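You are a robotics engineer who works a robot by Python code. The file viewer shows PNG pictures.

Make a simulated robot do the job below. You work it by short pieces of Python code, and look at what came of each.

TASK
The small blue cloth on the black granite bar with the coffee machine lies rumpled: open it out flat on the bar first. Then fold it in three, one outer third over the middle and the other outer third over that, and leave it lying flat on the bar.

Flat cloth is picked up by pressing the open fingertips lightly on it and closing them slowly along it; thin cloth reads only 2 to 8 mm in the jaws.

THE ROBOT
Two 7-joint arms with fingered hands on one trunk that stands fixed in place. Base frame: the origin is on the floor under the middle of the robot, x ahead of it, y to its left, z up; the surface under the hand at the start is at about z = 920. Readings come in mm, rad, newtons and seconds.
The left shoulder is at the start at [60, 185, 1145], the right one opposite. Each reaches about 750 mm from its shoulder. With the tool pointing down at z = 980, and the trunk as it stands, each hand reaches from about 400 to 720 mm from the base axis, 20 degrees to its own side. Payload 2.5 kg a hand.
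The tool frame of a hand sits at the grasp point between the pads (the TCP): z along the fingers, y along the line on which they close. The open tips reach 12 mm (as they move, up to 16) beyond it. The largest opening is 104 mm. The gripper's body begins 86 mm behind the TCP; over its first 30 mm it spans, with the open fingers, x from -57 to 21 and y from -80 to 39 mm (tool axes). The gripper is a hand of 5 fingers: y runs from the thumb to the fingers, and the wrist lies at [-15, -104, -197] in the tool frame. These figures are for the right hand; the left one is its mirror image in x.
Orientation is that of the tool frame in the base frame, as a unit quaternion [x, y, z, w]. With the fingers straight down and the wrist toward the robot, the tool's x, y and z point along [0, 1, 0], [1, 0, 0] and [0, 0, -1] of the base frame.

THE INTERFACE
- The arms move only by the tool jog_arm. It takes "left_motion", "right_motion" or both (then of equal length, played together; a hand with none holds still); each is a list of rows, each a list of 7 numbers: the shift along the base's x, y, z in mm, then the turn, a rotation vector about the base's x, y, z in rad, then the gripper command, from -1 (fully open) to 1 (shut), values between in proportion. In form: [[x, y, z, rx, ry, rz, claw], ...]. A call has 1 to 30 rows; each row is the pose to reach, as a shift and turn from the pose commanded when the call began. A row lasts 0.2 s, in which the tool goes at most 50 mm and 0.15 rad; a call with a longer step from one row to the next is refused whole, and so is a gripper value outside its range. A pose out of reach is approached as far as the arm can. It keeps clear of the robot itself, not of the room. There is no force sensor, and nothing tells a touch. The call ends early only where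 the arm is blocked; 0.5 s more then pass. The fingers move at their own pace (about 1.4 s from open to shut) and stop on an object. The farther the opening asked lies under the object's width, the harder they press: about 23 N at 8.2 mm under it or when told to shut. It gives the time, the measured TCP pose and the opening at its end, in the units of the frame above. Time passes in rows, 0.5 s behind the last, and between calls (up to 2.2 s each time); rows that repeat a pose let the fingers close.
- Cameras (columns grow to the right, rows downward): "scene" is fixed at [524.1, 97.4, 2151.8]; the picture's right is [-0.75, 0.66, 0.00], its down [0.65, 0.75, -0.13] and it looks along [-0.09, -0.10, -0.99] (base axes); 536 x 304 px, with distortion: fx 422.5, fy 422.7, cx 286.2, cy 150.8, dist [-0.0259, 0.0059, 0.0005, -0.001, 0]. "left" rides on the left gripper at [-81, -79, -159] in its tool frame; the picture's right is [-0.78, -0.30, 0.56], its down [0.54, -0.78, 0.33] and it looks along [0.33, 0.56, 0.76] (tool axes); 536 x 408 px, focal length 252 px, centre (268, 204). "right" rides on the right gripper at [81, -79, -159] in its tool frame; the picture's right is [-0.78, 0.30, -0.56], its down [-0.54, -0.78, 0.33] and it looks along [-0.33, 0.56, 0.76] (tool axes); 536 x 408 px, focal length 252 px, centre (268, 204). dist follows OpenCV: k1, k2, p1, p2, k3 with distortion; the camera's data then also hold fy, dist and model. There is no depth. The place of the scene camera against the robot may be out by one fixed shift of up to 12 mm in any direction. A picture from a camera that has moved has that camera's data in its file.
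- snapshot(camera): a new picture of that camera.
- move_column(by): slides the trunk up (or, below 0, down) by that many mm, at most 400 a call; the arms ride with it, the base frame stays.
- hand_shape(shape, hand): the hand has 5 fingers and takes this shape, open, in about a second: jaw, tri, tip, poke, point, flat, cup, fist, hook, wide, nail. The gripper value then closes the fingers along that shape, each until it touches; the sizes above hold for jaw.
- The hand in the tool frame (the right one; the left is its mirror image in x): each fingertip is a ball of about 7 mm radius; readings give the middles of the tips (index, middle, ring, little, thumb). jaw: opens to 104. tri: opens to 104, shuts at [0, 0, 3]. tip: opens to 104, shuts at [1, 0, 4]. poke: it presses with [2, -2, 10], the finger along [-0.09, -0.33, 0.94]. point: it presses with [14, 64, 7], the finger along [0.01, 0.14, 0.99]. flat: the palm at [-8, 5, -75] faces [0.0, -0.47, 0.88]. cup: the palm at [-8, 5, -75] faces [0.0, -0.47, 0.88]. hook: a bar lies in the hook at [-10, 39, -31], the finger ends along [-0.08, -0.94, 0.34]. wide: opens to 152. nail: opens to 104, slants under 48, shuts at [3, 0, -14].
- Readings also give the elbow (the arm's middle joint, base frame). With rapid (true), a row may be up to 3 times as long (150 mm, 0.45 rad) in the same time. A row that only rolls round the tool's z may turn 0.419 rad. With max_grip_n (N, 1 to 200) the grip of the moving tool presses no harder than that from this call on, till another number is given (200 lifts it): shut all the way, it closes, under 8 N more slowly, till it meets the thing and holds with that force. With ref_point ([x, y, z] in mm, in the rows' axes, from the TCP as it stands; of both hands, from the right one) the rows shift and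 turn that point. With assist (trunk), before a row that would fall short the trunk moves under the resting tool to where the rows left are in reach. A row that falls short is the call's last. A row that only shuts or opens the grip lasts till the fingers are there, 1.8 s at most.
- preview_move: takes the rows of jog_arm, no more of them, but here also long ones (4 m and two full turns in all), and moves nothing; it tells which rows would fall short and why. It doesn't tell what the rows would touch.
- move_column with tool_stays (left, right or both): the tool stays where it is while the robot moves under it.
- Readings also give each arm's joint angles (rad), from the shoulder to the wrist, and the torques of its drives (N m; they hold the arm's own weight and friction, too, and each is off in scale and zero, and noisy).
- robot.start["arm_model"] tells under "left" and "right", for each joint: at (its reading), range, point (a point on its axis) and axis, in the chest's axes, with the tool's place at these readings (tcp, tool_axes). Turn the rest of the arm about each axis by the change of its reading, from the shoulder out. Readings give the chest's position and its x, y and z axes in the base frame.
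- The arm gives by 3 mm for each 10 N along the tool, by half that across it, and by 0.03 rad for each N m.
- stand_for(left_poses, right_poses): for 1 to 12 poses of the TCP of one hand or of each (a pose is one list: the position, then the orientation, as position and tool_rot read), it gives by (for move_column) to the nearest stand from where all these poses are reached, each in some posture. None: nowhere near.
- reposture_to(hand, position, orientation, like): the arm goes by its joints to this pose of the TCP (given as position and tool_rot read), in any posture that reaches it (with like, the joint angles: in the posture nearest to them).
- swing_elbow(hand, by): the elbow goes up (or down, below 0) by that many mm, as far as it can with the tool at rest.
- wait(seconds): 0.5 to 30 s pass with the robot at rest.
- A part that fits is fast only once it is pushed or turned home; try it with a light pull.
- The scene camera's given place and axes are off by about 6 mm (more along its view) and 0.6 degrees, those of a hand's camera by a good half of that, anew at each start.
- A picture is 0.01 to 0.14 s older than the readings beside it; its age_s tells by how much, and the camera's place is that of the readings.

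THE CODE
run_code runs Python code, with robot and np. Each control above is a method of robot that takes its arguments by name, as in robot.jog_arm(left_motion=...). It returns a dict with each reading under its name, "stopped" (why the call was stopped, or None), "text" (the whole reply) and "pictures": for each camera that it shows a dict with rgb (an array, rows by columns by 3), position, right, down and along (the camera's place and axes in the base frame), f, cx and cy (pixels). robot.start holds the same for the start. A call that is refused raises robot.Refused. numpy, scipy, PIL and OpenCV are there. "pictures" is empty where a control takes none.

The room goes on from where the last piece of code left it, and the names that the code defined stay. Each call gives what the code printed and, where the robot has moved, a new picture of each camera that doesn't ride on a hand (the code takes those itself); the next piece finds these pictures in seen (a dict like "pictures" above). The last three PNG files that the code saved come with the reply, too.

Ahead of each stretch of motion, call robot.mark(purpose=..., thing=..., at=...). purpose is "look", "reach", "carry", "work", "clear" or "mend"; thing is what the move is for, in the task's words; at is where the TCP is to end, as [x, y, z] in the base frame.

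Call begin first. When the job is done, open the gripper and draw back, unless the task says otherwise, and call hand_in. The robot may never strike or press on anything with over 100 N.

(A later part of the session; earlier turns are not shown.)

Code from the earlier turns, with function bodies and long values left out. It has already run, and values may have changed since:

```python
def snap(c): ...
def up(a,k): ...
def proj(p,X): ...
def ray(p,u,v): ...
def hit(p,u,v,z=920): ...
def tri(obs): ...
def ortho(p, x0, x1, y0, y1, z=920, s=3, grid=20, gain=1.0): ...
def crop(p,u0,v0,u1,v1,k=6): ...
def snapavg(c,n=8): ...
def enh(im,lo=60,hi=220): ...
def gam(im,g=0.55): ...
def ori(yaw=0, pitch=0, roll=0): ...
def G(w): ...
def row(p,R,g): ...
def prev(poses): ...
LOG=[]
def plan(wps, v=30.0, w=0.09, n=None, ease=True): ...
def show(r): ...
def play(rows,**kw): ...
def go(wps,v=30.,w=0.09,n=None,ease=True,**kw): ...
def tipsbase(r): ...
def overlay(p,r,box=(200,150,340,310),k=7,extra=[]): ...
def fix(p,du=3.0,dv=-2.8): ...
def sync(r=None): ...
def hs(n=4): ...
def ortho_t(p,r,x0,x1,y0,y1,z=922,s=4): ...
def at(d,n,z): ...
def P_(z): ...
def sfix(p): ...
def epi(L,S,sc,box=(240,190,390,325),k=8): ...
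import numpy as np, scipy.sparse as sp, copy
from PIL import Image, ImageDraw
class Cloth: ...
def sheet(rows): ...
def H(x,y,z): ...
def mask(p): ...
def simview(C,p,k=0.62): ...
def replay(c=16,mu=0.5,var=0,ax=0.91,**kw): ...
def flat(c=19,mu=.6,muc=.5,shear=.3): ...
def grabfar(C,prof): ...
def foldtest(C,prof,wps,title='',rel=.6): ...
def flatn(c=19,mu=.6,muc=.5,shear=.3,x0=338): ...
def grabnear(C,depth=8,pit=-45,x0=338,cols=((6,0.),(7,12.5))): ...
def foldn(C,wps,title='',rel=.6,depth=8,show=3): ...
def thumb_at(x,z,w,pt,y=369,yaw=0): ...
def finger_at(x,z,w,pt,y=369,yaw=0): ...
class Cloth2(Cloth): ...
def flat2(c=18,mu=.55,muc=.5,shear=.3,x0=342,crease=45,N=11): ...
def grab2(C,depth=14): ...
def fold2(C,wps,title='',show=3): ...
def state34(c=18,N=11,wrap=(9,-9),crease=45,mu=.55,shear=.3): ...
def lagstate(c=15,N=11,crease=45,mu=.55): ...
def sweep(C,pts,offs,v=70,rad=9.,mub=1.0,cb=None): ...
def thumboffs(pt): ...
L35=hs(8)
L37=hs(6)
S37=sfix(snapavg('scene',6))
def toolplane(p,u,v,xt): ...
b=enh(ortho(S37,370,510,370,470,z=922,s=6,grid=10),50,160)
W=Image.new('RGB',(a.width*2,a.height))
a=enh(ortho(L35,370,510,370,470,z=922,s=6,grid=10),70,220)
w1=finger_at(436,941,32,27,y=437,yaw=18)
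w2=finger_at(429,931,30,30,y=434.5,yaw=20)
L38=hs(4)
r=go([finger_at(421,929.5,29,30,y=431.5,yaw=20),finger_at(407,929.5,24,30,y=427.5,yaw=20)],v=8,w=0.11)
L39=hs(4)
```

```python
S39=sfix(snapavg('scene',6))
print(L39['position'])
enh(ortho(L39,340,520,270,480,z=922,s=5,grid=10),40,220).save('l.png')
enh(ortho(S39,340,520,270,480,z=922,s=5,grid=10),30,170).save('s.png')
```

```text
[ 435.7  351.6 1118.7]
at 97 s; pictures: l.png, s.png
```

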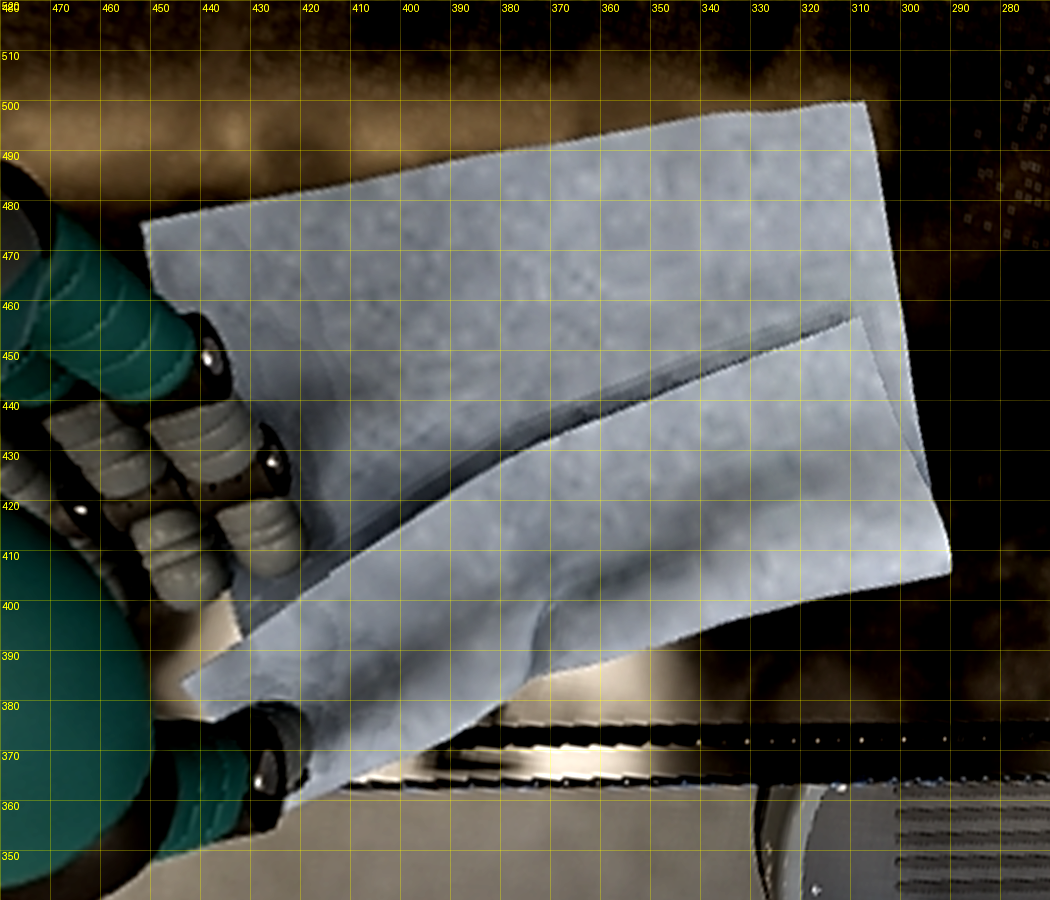

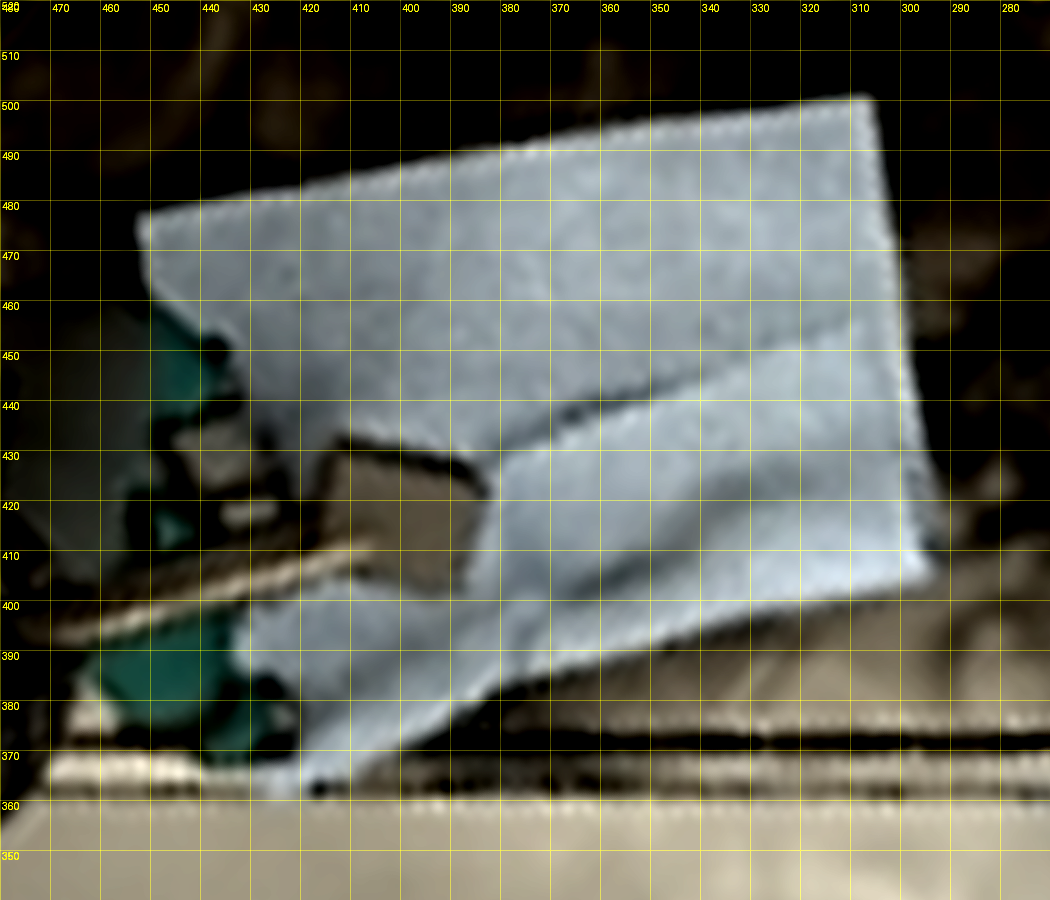

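```python
robot.mark(purpose='mend',thing="blue cloth: roll the first flap's left end forward",at=[425,420,936])
r=go([finger_at(411,938,30,28,y=428,yaw=19),finger_at(443,940,78,10,y=425,yaw=13),finger_at(455,933,90,5,y=425,yaw=11),finger_at(455,926.5,90,5,y=425,yaw=11)],v=14,w=0.1)
L40=hs(4); overlay(L40,r,box=(180,130,400,360),k=4).save('l.png'); ortho_t(L40,r,340,510,330,480,z=925,s=5).save('r.png')
```

```text
t 98.8 stop None pos [404.6, 414.9, 938.1] err [ 0.1 -0.3  3.3] roterr [ 0.006 -0.001  0.001] w 88.4
  tips [[-5.1, 52.6, 4.1], [10.3, 50.1, 3.8], [27.7, 52.1, 0.7], [41.9, 50.1, -16.1], [0.4, -52.9, 2.8]]
  tips base [[456.7, 419.9, 929.5], [451.3, 434.5, 930.1], [450.2, 452.0, 933.1], [446.9, 465.8, 950.1], [352.6, 405.1, 939.8]]
  q [-0.037, 1.995, -0.33, 1.892, 1.543, -0.611, 0.611] tau [4.73, 8.02, 3.96, -1.9, -0.21, 0.48, -0.05] elbow [80.3, 434.4, 1252.3]
at 99 s; pictures: scene, l.png, r.png
```

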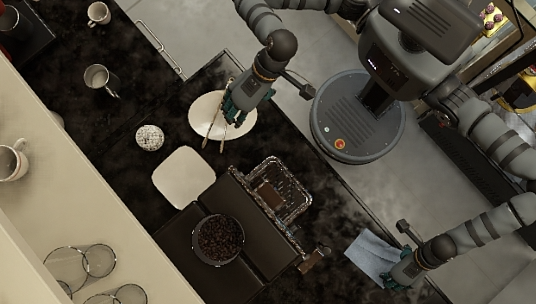

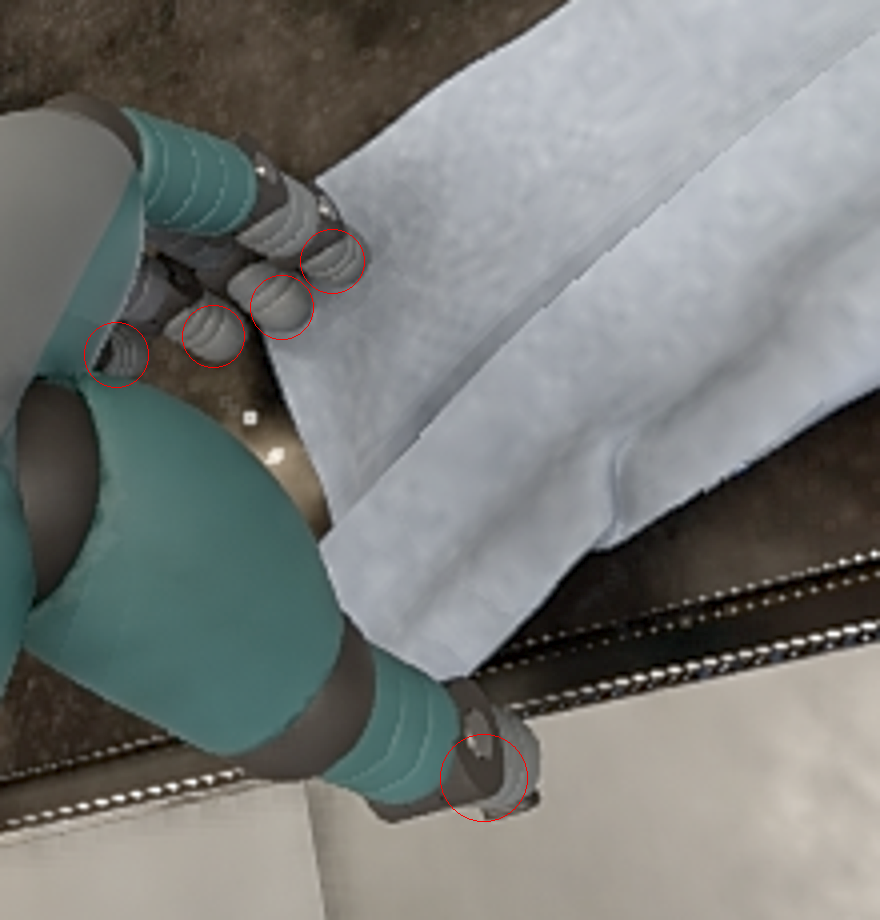

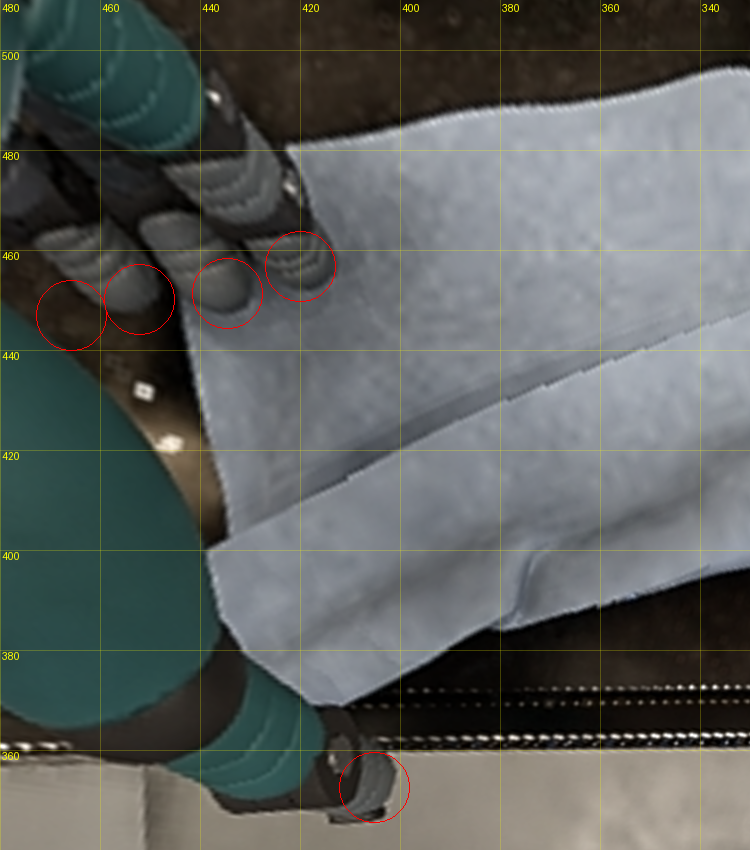

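```python
rows=[row(*finger_at(455,926.8,w,pt,y=425,yaw=11)) for w,pt in [(85,4.5),(80,4),(75,4),(70,4),(65,4),(60,4),(56,4)]]
r=play(rows)
L41=hs(4); overlay(L41,r,box=(180,130,400,360),k=4).save('l.png'); ortho_t(L41,r,340,510,330,480,z=925,s=5).save('r.png')
```

```text
t 100.8 stop None pos [421.4, 418.9, 933.7] err [0.4 0.5 0.7] roterr [ 0.002  0.    -0.001] w 27.3
  tips [[-6.0, 18.6, 2.9], [11.1, 20.3, 2.9], [27.9, 17.4, 0.6], [43.0, 19.9, -12.1], [-1.4, -14.0, 1.1]]
  tips base [[440.6, 416.5, 929.5], [439.0, 433.6, 929.4], [433.1, 449.6, 932.0], [433.5, 465.0, 944.5], [407.9, 414.9, 933.6]]
  q [-0.134, 1.955, -0.22, 1.833, 1.527, -0.625, 0.6] tau [5.46, 9.02, 4.89, -1.95, -0.15, 0.61, -0.07] elbow [92.5, 437.4, 1240.7]
at 101 s; pictures: scene, l.png, r.png
```

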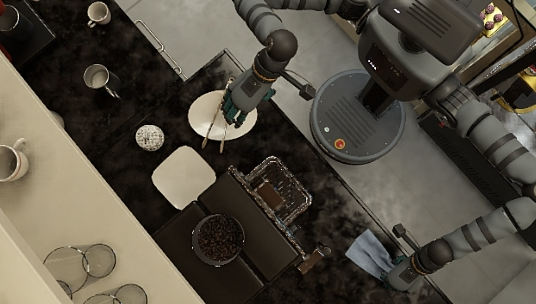

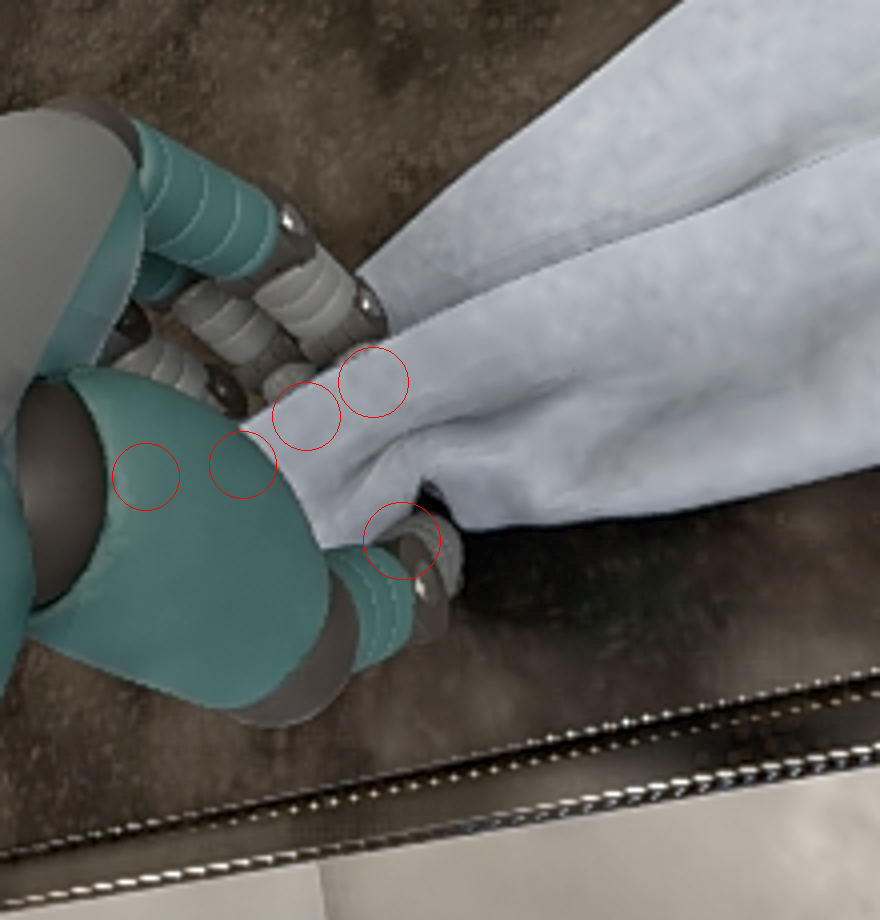

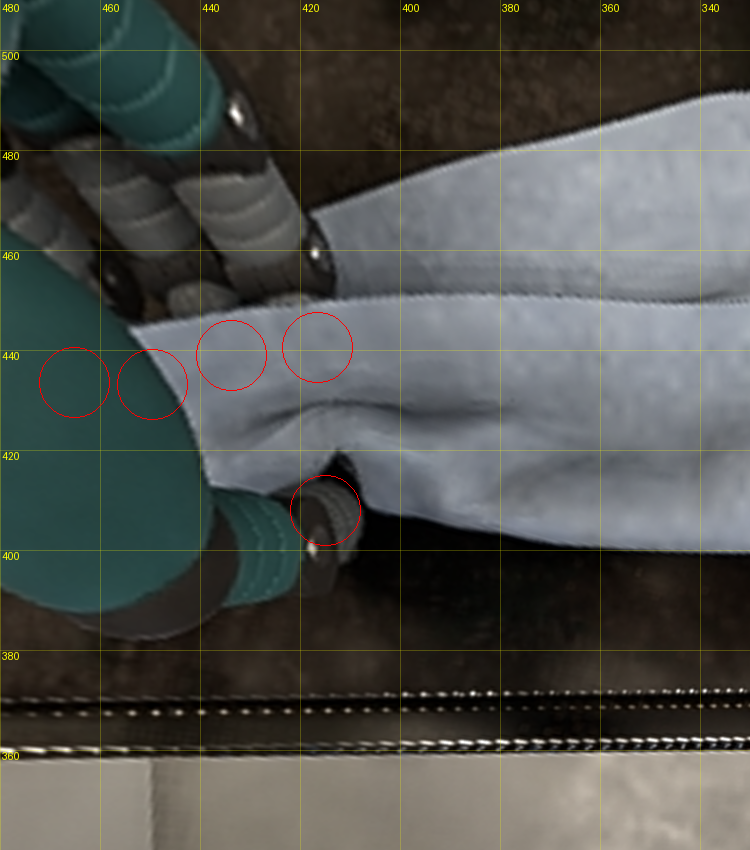

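```python
print(LOG[-1]['text'])
print(np.round(rows,2))
s=robot.snapshot(camera='left'); print(s['text'])
L42=hs(4); S42=sfix(snapavg('scene',4))
up(L42['rgb'],2).save('l.png'); enh(ortho(S42,340,520,270,480,z=922,s=5,grid=10),30,170).save('s.png'); enh(ortho(L42,340,520,270,480,z=922,s=5,grid=10),40,220).save('r.png')
```

```text
time_s: 100.8
left_position: [421.4, 418.9, 933.7]
left_tool_rot: [0.636, 0.771, -0.026, -0.023]
left_gripper_width: 27.3
left_shape: jaw
left_fingertips: [[-6.0, 18.6, 2.9], [11.1, 20.3, 2.9], [27.9, 17.4, 0.6], [43.0, 19.9, -12.1], [-1.4, -14.0, 1.1]]
left_joint angles: [-0.134, 1.955, -0.22, 1.833, 1.527, -0.625, 0.6]
left_joint torques: [5.46, 9.02, 4.89, -1.95, -0.15, 0.61, -0.07]
left_elbow: [92.5, 437.4, 1240.7]
right_position: [437.3, -130.5, 1151.7]
right_tool_rot: [0.707, 0.707, -0.001, -0.001]
right_gripper_width: 103.7
right_shape: jaw
right_fingertips: [[6.0, 58.1, 3.7], [-11.4, 58.4, 4.4], [-28.0, 59.1, -0.4], [-43.2, 57.1, -19.0], [-0.2, -58.3, 2.1]]
right_joint angles: [1.794, 0.71, -1.023, 1.894, -1.805, 1.909, -2.087]
right_joint torques: [7.82, -0.38, 3.49, -0.95, -0.67, -0.43, 0.0]
right_elbow: [268.6, -346.9, 1204.5]
left joints allow a turn about the tool's z of: [1.571, -2.269]
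trunk travel left (down, up): [-700.0, 150.0]
chest position: [3.8, 1.5, 1147.0]
chest axes: [[1.0, 0.0, -0.0031], [0.0, 1.0, -0.0011], [0.0031, 0.0011, 1.0]]
[[ 2.380e+00  4.600e-01 -3.500e-01  0.000e+00 -1.000e-02  0.000e+00
  -6.300e-01]
 [ 4.760e+00  9.300e-01 -9.500e-01  0.000e+00 -2.000e-02 -0.000e+00
  -5.400e-01]
 [ 7.210e+00  1.400e+00 -1.120e+00  0.000e+00 -2.000e-02 -0.000e+00
  -4.400e-01]
 [ 9.660e+00  1.880e+00 -1.300e+00  0.000e+00 -2.000e-02 -0.000e+00
  -3.500e-01]
 [ 1.211e+01  2.350e+00 -1.470e+00  0.000e+00 -2.000e-02 -0.000e+00
  -2.500e-01]
 [ 1.455e+01  2.830e+00 -1.650e+00  0.000e+00 -2.000e-02 -0.000e+00
  -1.500e-01]
 [ 1.651e+01  3.210e+00 -1.790e+00  0.000e+00 -2.000e-02 -0.000e+00
  -8.000e-02]]
taken
at 101 s; pictures: l.png, s.png, r.png
```

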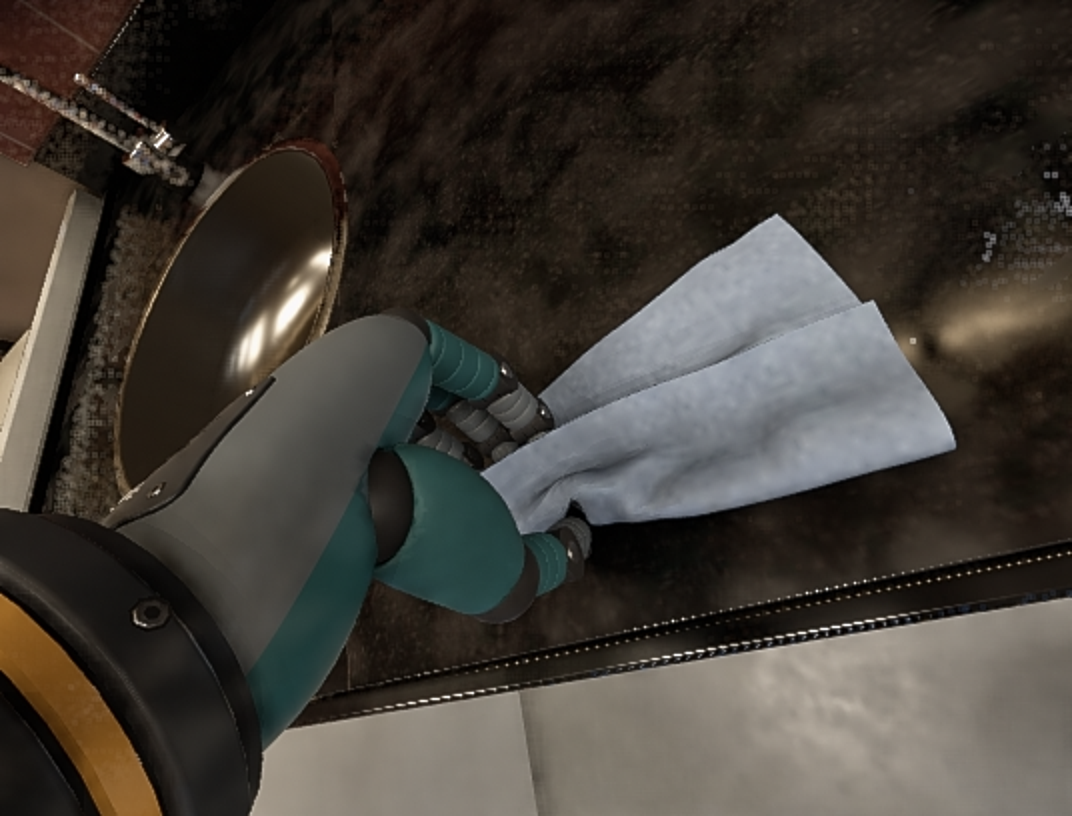

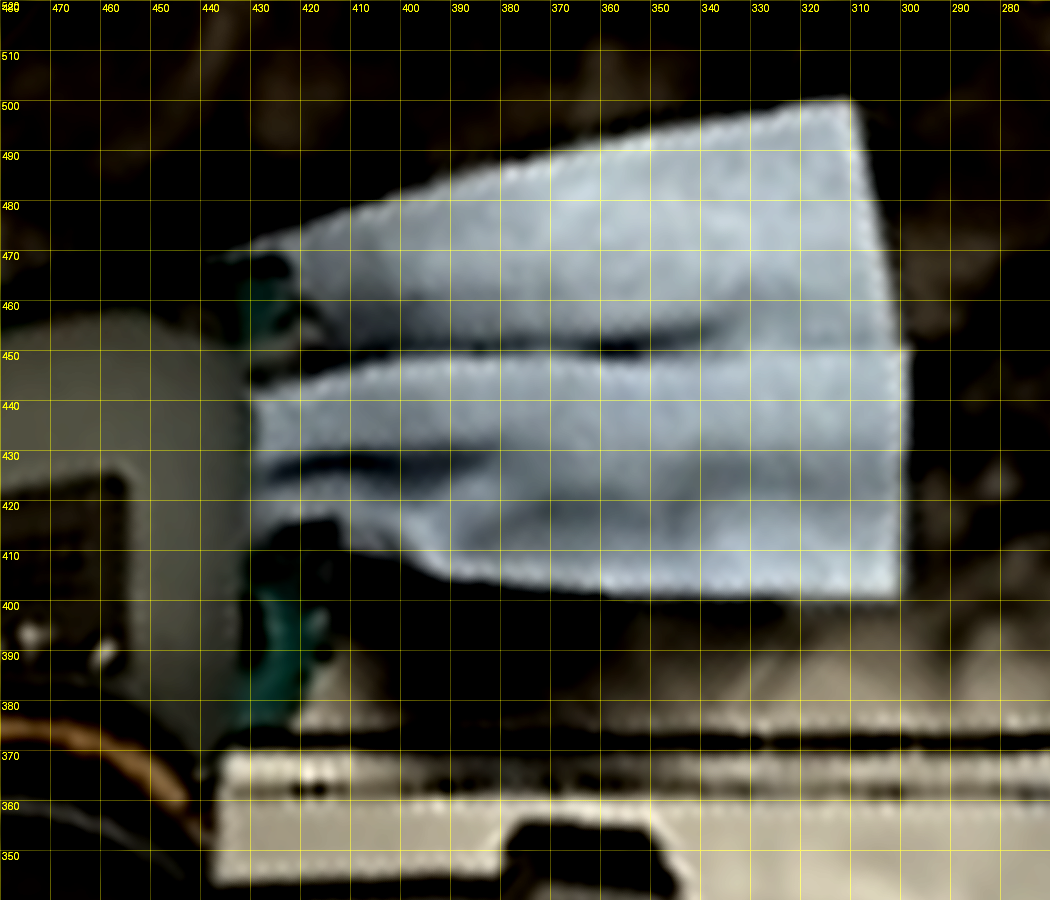

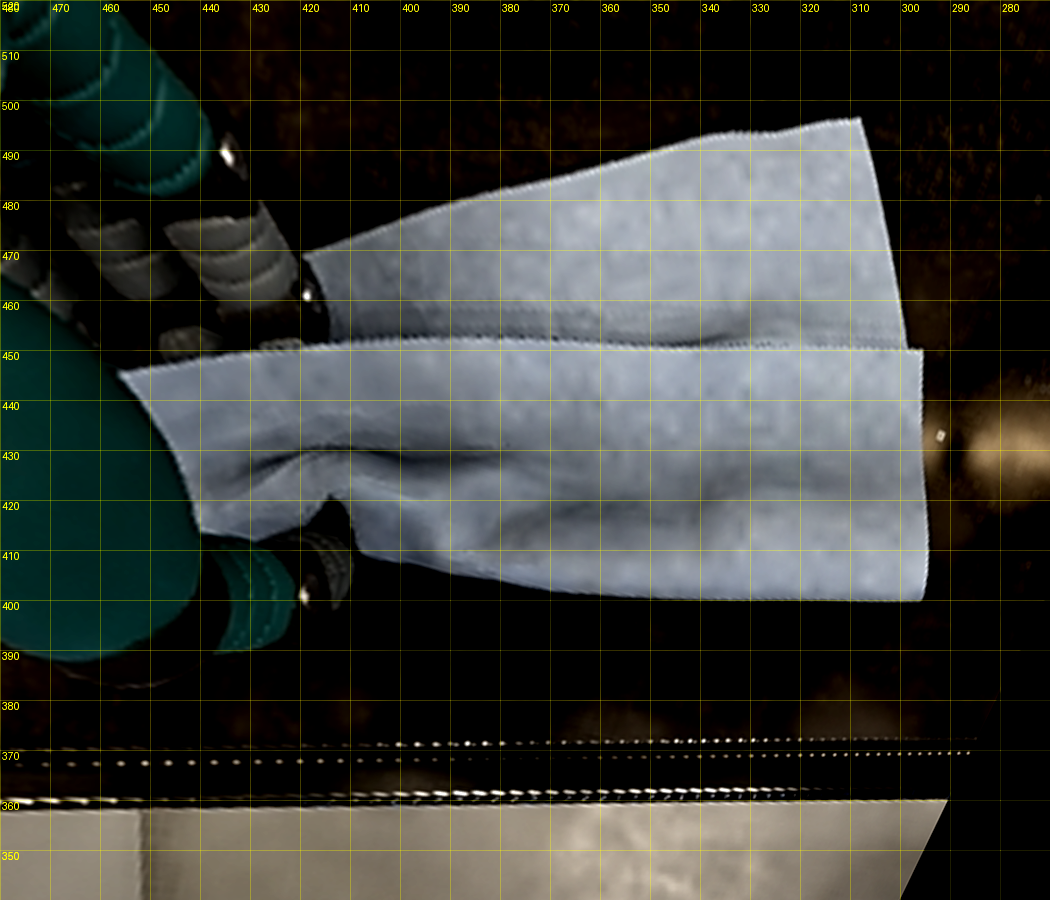

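```python
rows=[row(*finger_at(x,927.8,w,4,y=y,yaw=11)) for x,y,w in [(458,425.3,62),(461,425.6,62),(464,426,62)]]
r=play(rows)
L43=hs(4); S43=sfix(snapavg('scene',4)); enh(crop(L43,200,90,500,320,4),40,220).save('l.png'); ortho_t(L43,r,350,520,280,480,z=922,s=5).save('r.png')
```

```text
t 102.2 stop None pos [427.9, 419.0, 935.4] err [0.9 0.2 1.2] roterr [ 0.006 -0.002 -0.001] w 62.5
  tips [[-6.4, 37.7, 3.6], [11.1, 37.6, 4.2], [28.2, 39.2, -0.2], [42.3, 41.3, -11.8], [0.0, -39.3, 3.0]]
  tips base [[465.8, 419.8, 929.3], [462.3, 437.0, 928.8], [461.0, 454.1, 933.1], [461.1, 468.5, 944.6], [389.2, 411.5, 935.0]]
  q [-0.187, 1.951, -0.159, 1.806, 1.536, -0.635, 0.59] tau [4.76, 7.44, 4.66, -1.83, -0.24, 0.58, -0.03] elbow [98.7, 437.3, 1237.2]
at 102 s; pictures: scene, l.png, r.png
```

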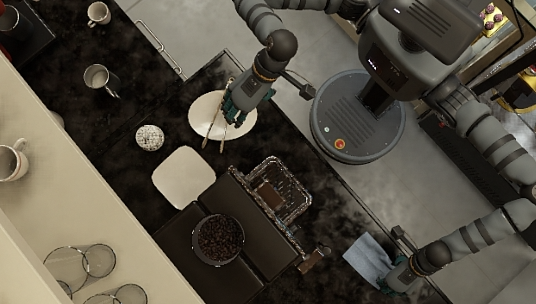

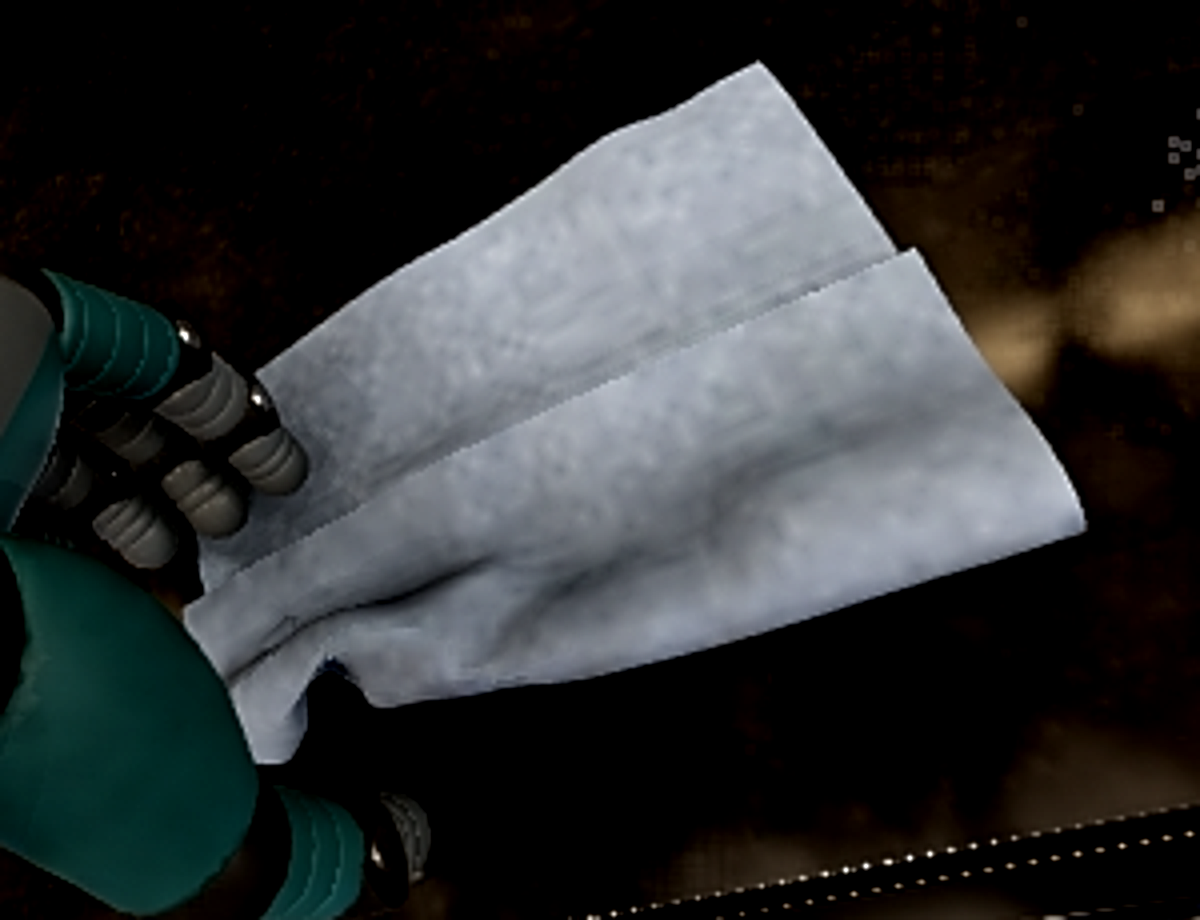

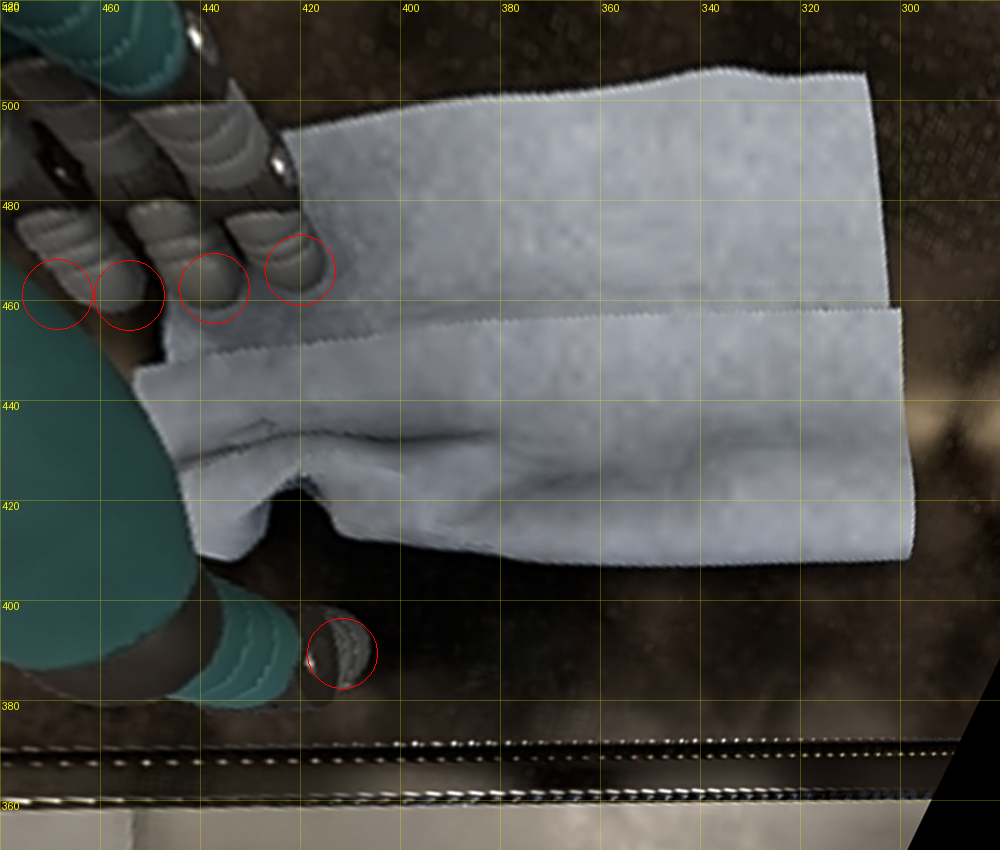

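```python
L43=hs(10); S43=sfix(snapavg('scene',8))
gam(crop(L43,235,205,335,295,11),0.8).save('l.png')
gam(crop(L42,235,205,335,295,11),0.8).save('r.png')
enh(ortho(S43,350,520,280,480,z=922,s=5,grid=10),30,170).save('s.png')
print(L43['position'],L42['position'])
```

```text
[ 378.1  325.5 1097.8] [ 371.9  325.1 1095.9]
at 102 s; pictures: l.png, r.png, s.png
```

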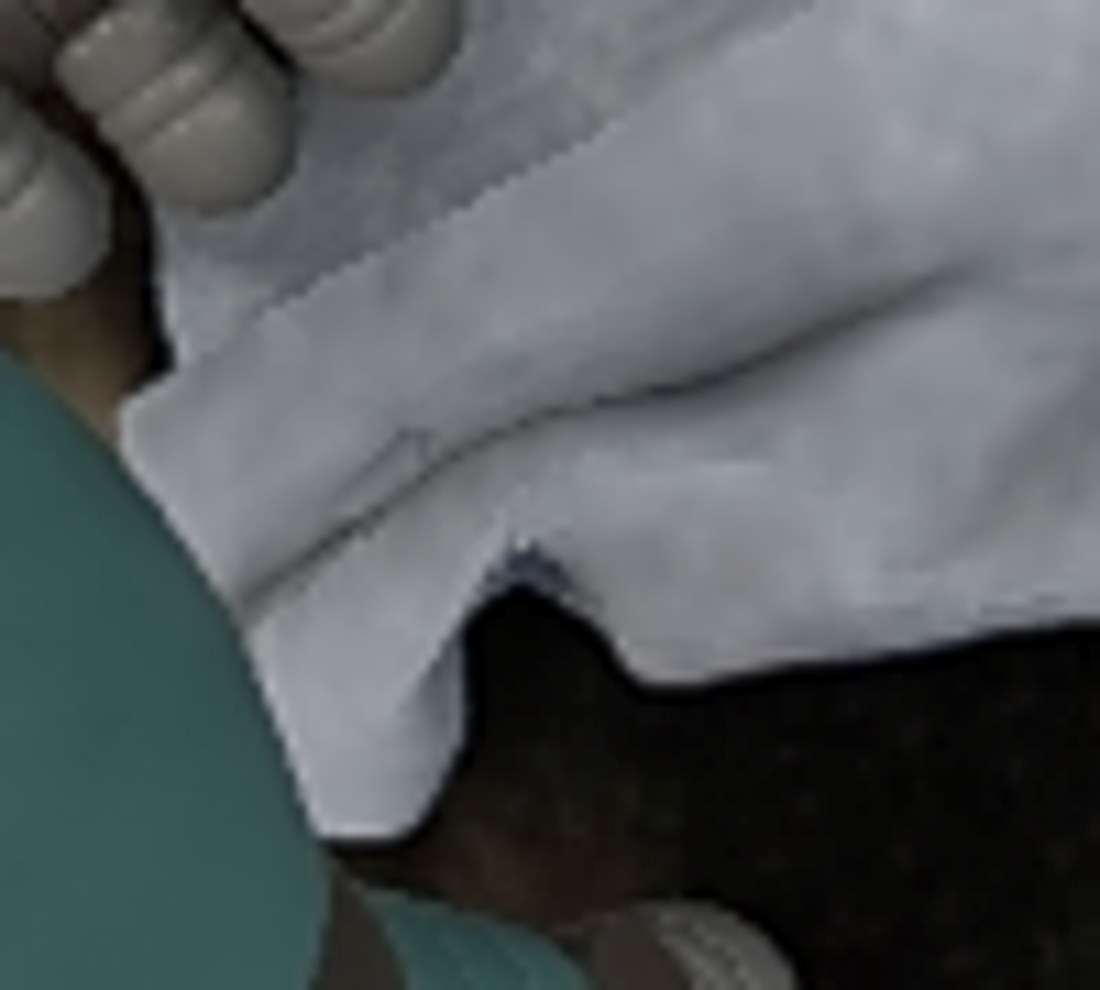

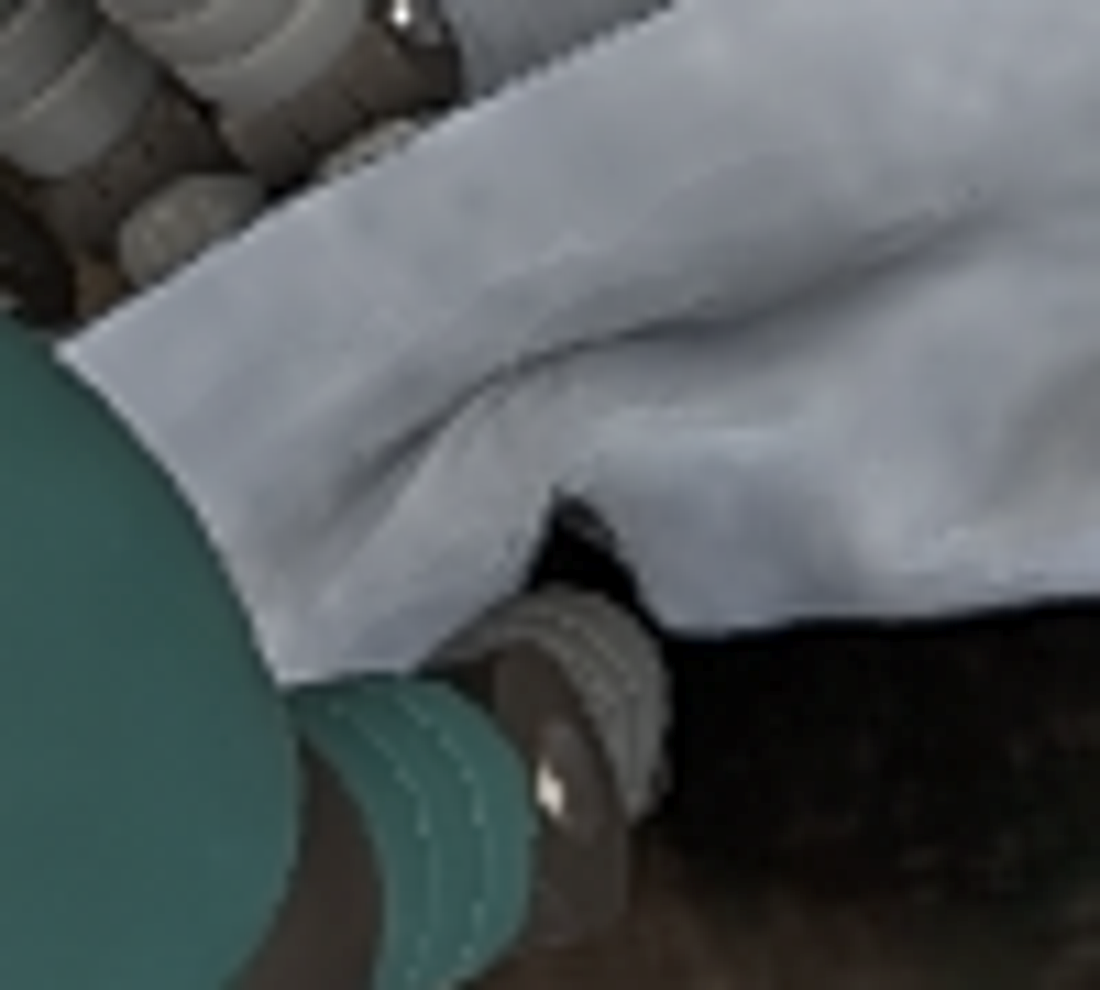

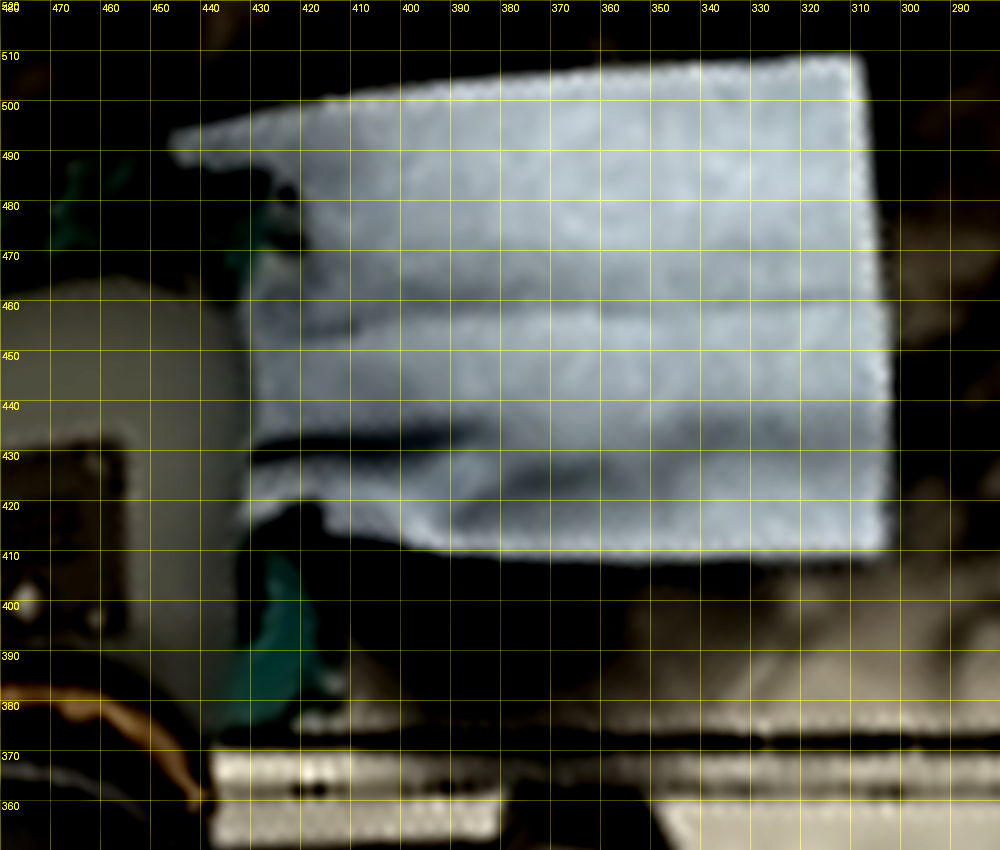

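```python
robot.mark(purpose='mend',thing="blue cloth: spread the ridge at the first fold's left end",at=[428,432,934])
r=go([finger_at(464,938,62,4,y=426,yaw=10),finger_at(455,948,42,2,y=431,yaw=7),finger_at(443.5,948,17,1,y=433,yaw=4)],v=12,w=0.1)
L44=hs(6); overlay(L44,r,box=(220,170,360,320),k=7).save('l.png'); ortho_t(L44,r,380,500,360,480,z=925,s=7).save('r.png')
```

```text
t 104.5 stop None pos [428.5, 432.0, 953.3] err [0.4 0.1 1.2] roterr [0.003 0.002 0.006] w 18.3
  tips [[-5.3, 16.8, 3.1], [11.3, 15.3, 4.4], [27.9, 16.5, -0.2], [42.8, 18.2, -11.6], [0.5, -16.0, 2.7]]
  tips base [[445.6, 428.0, 949.9], [442.8, 444.4, 948.6], [442.8, 461.1, 953.3], [443.6, 476.0, 964.7], [412.5, 431.3, 950.9]]
  q [0.012, 1.892, -0.279, 1.765, 1.67, -0.648, 0.286] tau [5.76, 9.46, 4.81, -1.55, -0.02, 0.82, -0.06] elbow [78.3, 442.2, 1227.5]
at 105 s; pictures: scene, l.png, r.png
```

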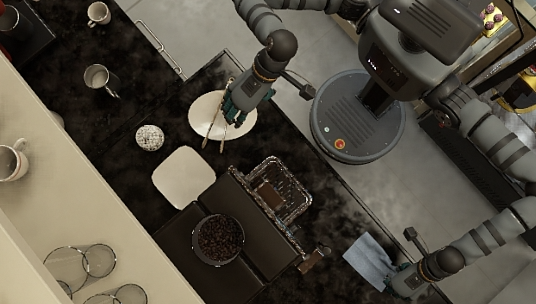

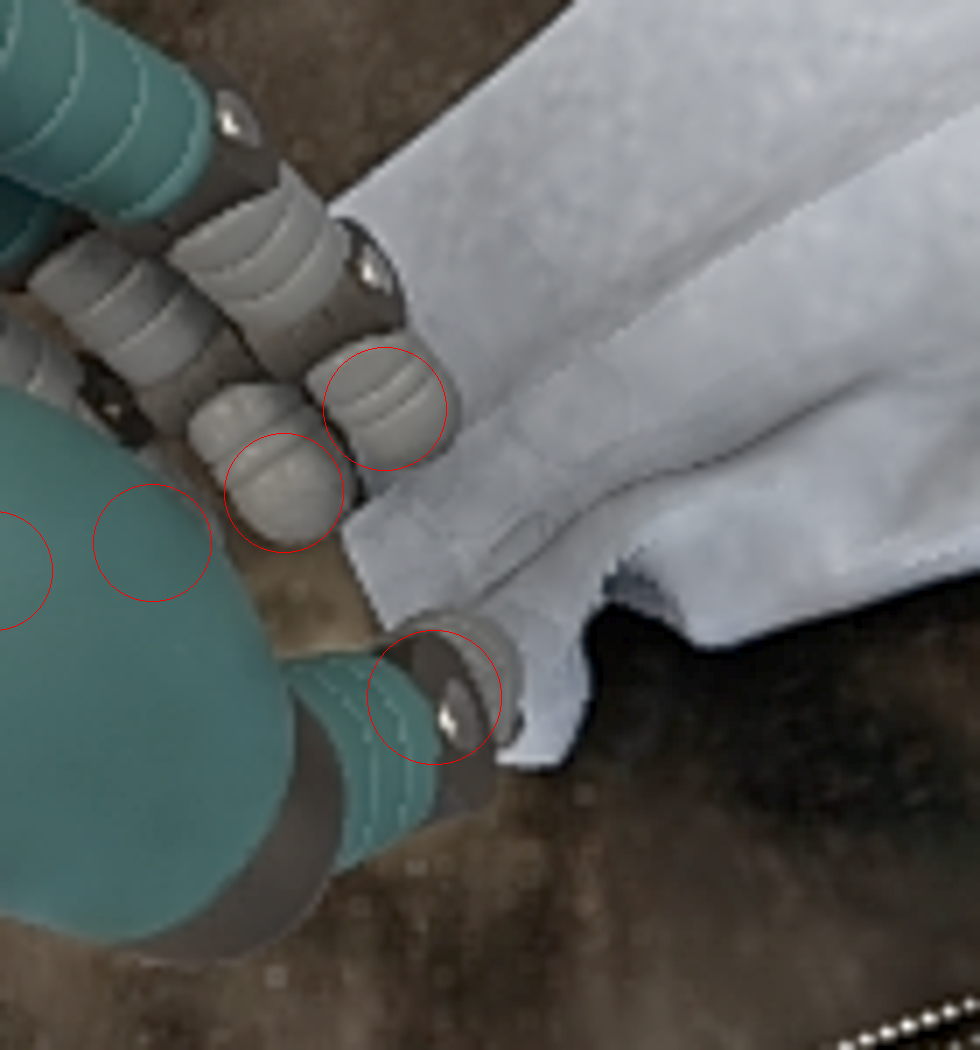

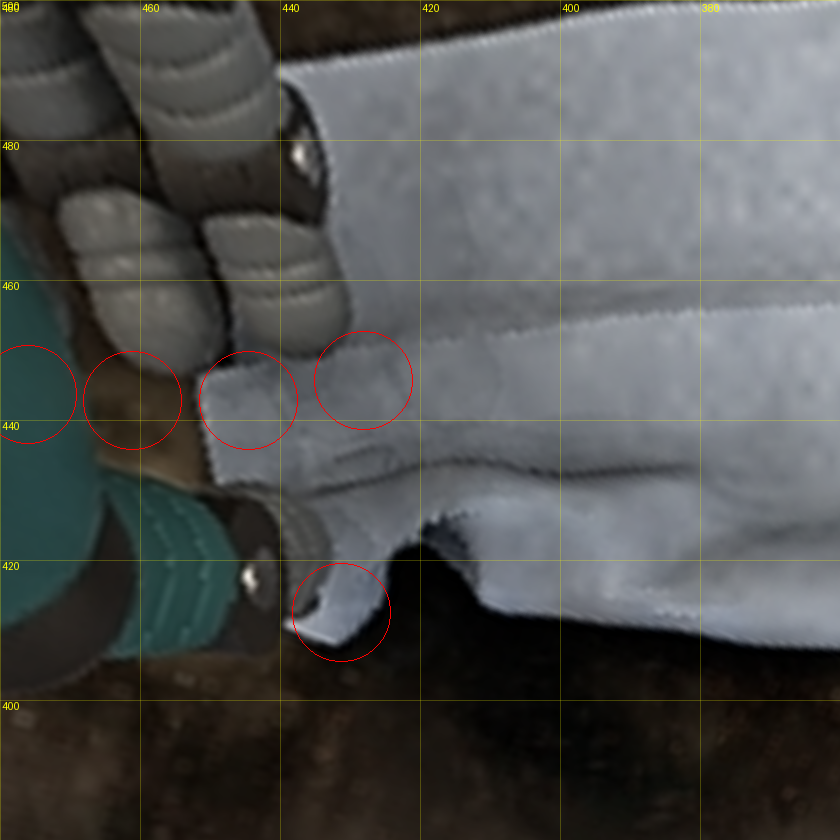

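```python
r=go([finger_at(442.5,938,13,-2,y=434.5,yaw=4),finger_at(442.5,929,13,-3,y=434.5,yaw=4)],v=8,w=0.1)
L45=hs(4); overlay(L45,r,box=(220,170,360,320),k=6).save('l.png')
```

```text
t 106.0 stop None pos [428.7, 434.0, 932.6] err [-0.2  0.5  0.5] roterr [-0.    -0.    -0.003] w 12.3
  tips [[-5.9, 9.4, 2.9], [11.3, 11.5, 3.4], [28.2, 8.2, 0.5], [42.4, 10.6, -12.0], [-1.5, -5.6, 0.2]]
  tips base [[438.6, 428.7, 930.2], [439.6, 446.0, 929.8], [435.0, 462.7, 932.5], [435.8, 477.0, 945.1], [423.2, 432.1, 932.1]]
  q [0.072, 1.881, -0.431, 1.801, 1.578, -0.482, 0.34] tau [5.27, 8.66, 5.2, -2.13, -0.05, 0.63, -0.05] elbow [73.1, 445.9, 1222.3]
at 106 s; pictures: scene, l.png
```

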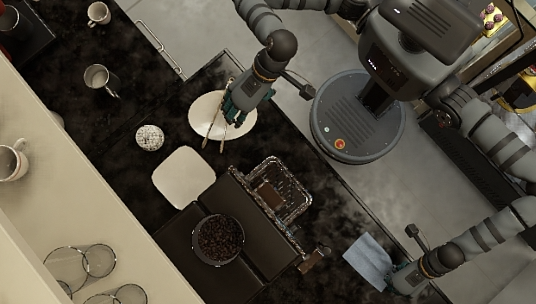

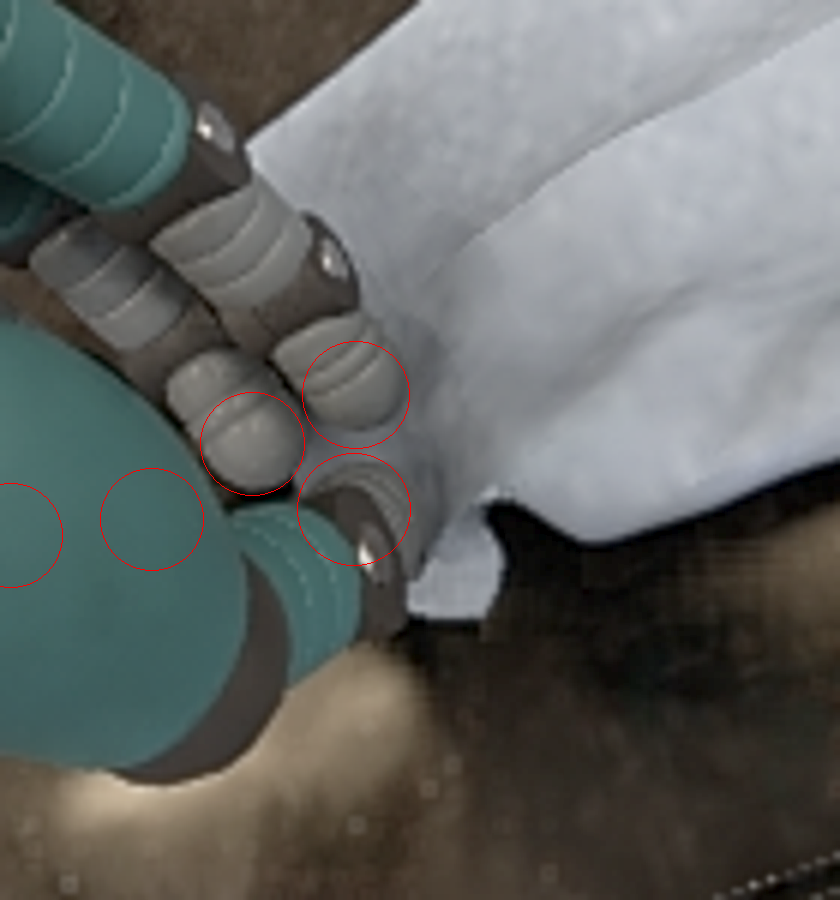

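```python
rows=[row(*finger_at(x,928.3,w,pt,y=434.5,yaw=4)) for x,w,pt in [(442.5,17,-3),(443,22,-2.5),(443.5,27,-2),(444,32,-2)]]
r=play(rows)
L46=hs(6); overlay(L46,r,box=(220,170,360,320),k=6).save('l.png'); ortho_t(L46,r,370,520,300,480,z=924,s=6).save('r.png')
```

```text
t 107.7 stop None pos [421.6, 433.4, 933.9] err [0.7 0.5 2.6] roterr [-0.001 -0.005 -0.003] w 36.2
  tips [[-6.3, 22.8, 3.7], [11.4, 22.9, 4.2], [28.0, 23.0, -0.4], [43.0, 25.5, -12.2], [-0.3, -28.9, 2.2]]
  tips base [[444.9, 428.6, 931.1], [443.8, 446.3, 930.6], [442.7, 462.9, 935.2], [443.7, 478.0, 947.0], [392.9, 431.2, 930.6]]
  q [0.099, 1.908, -0.473, 1.82, 1.606, -0.476, 0.328] tau [3.06, 7.7, 3.81, -1.56, 0.0, 0.2, -0.15] elbow [70.4, 442.1, 1229.6]
at 108 s; pictures: scene, l.png, r.png
```

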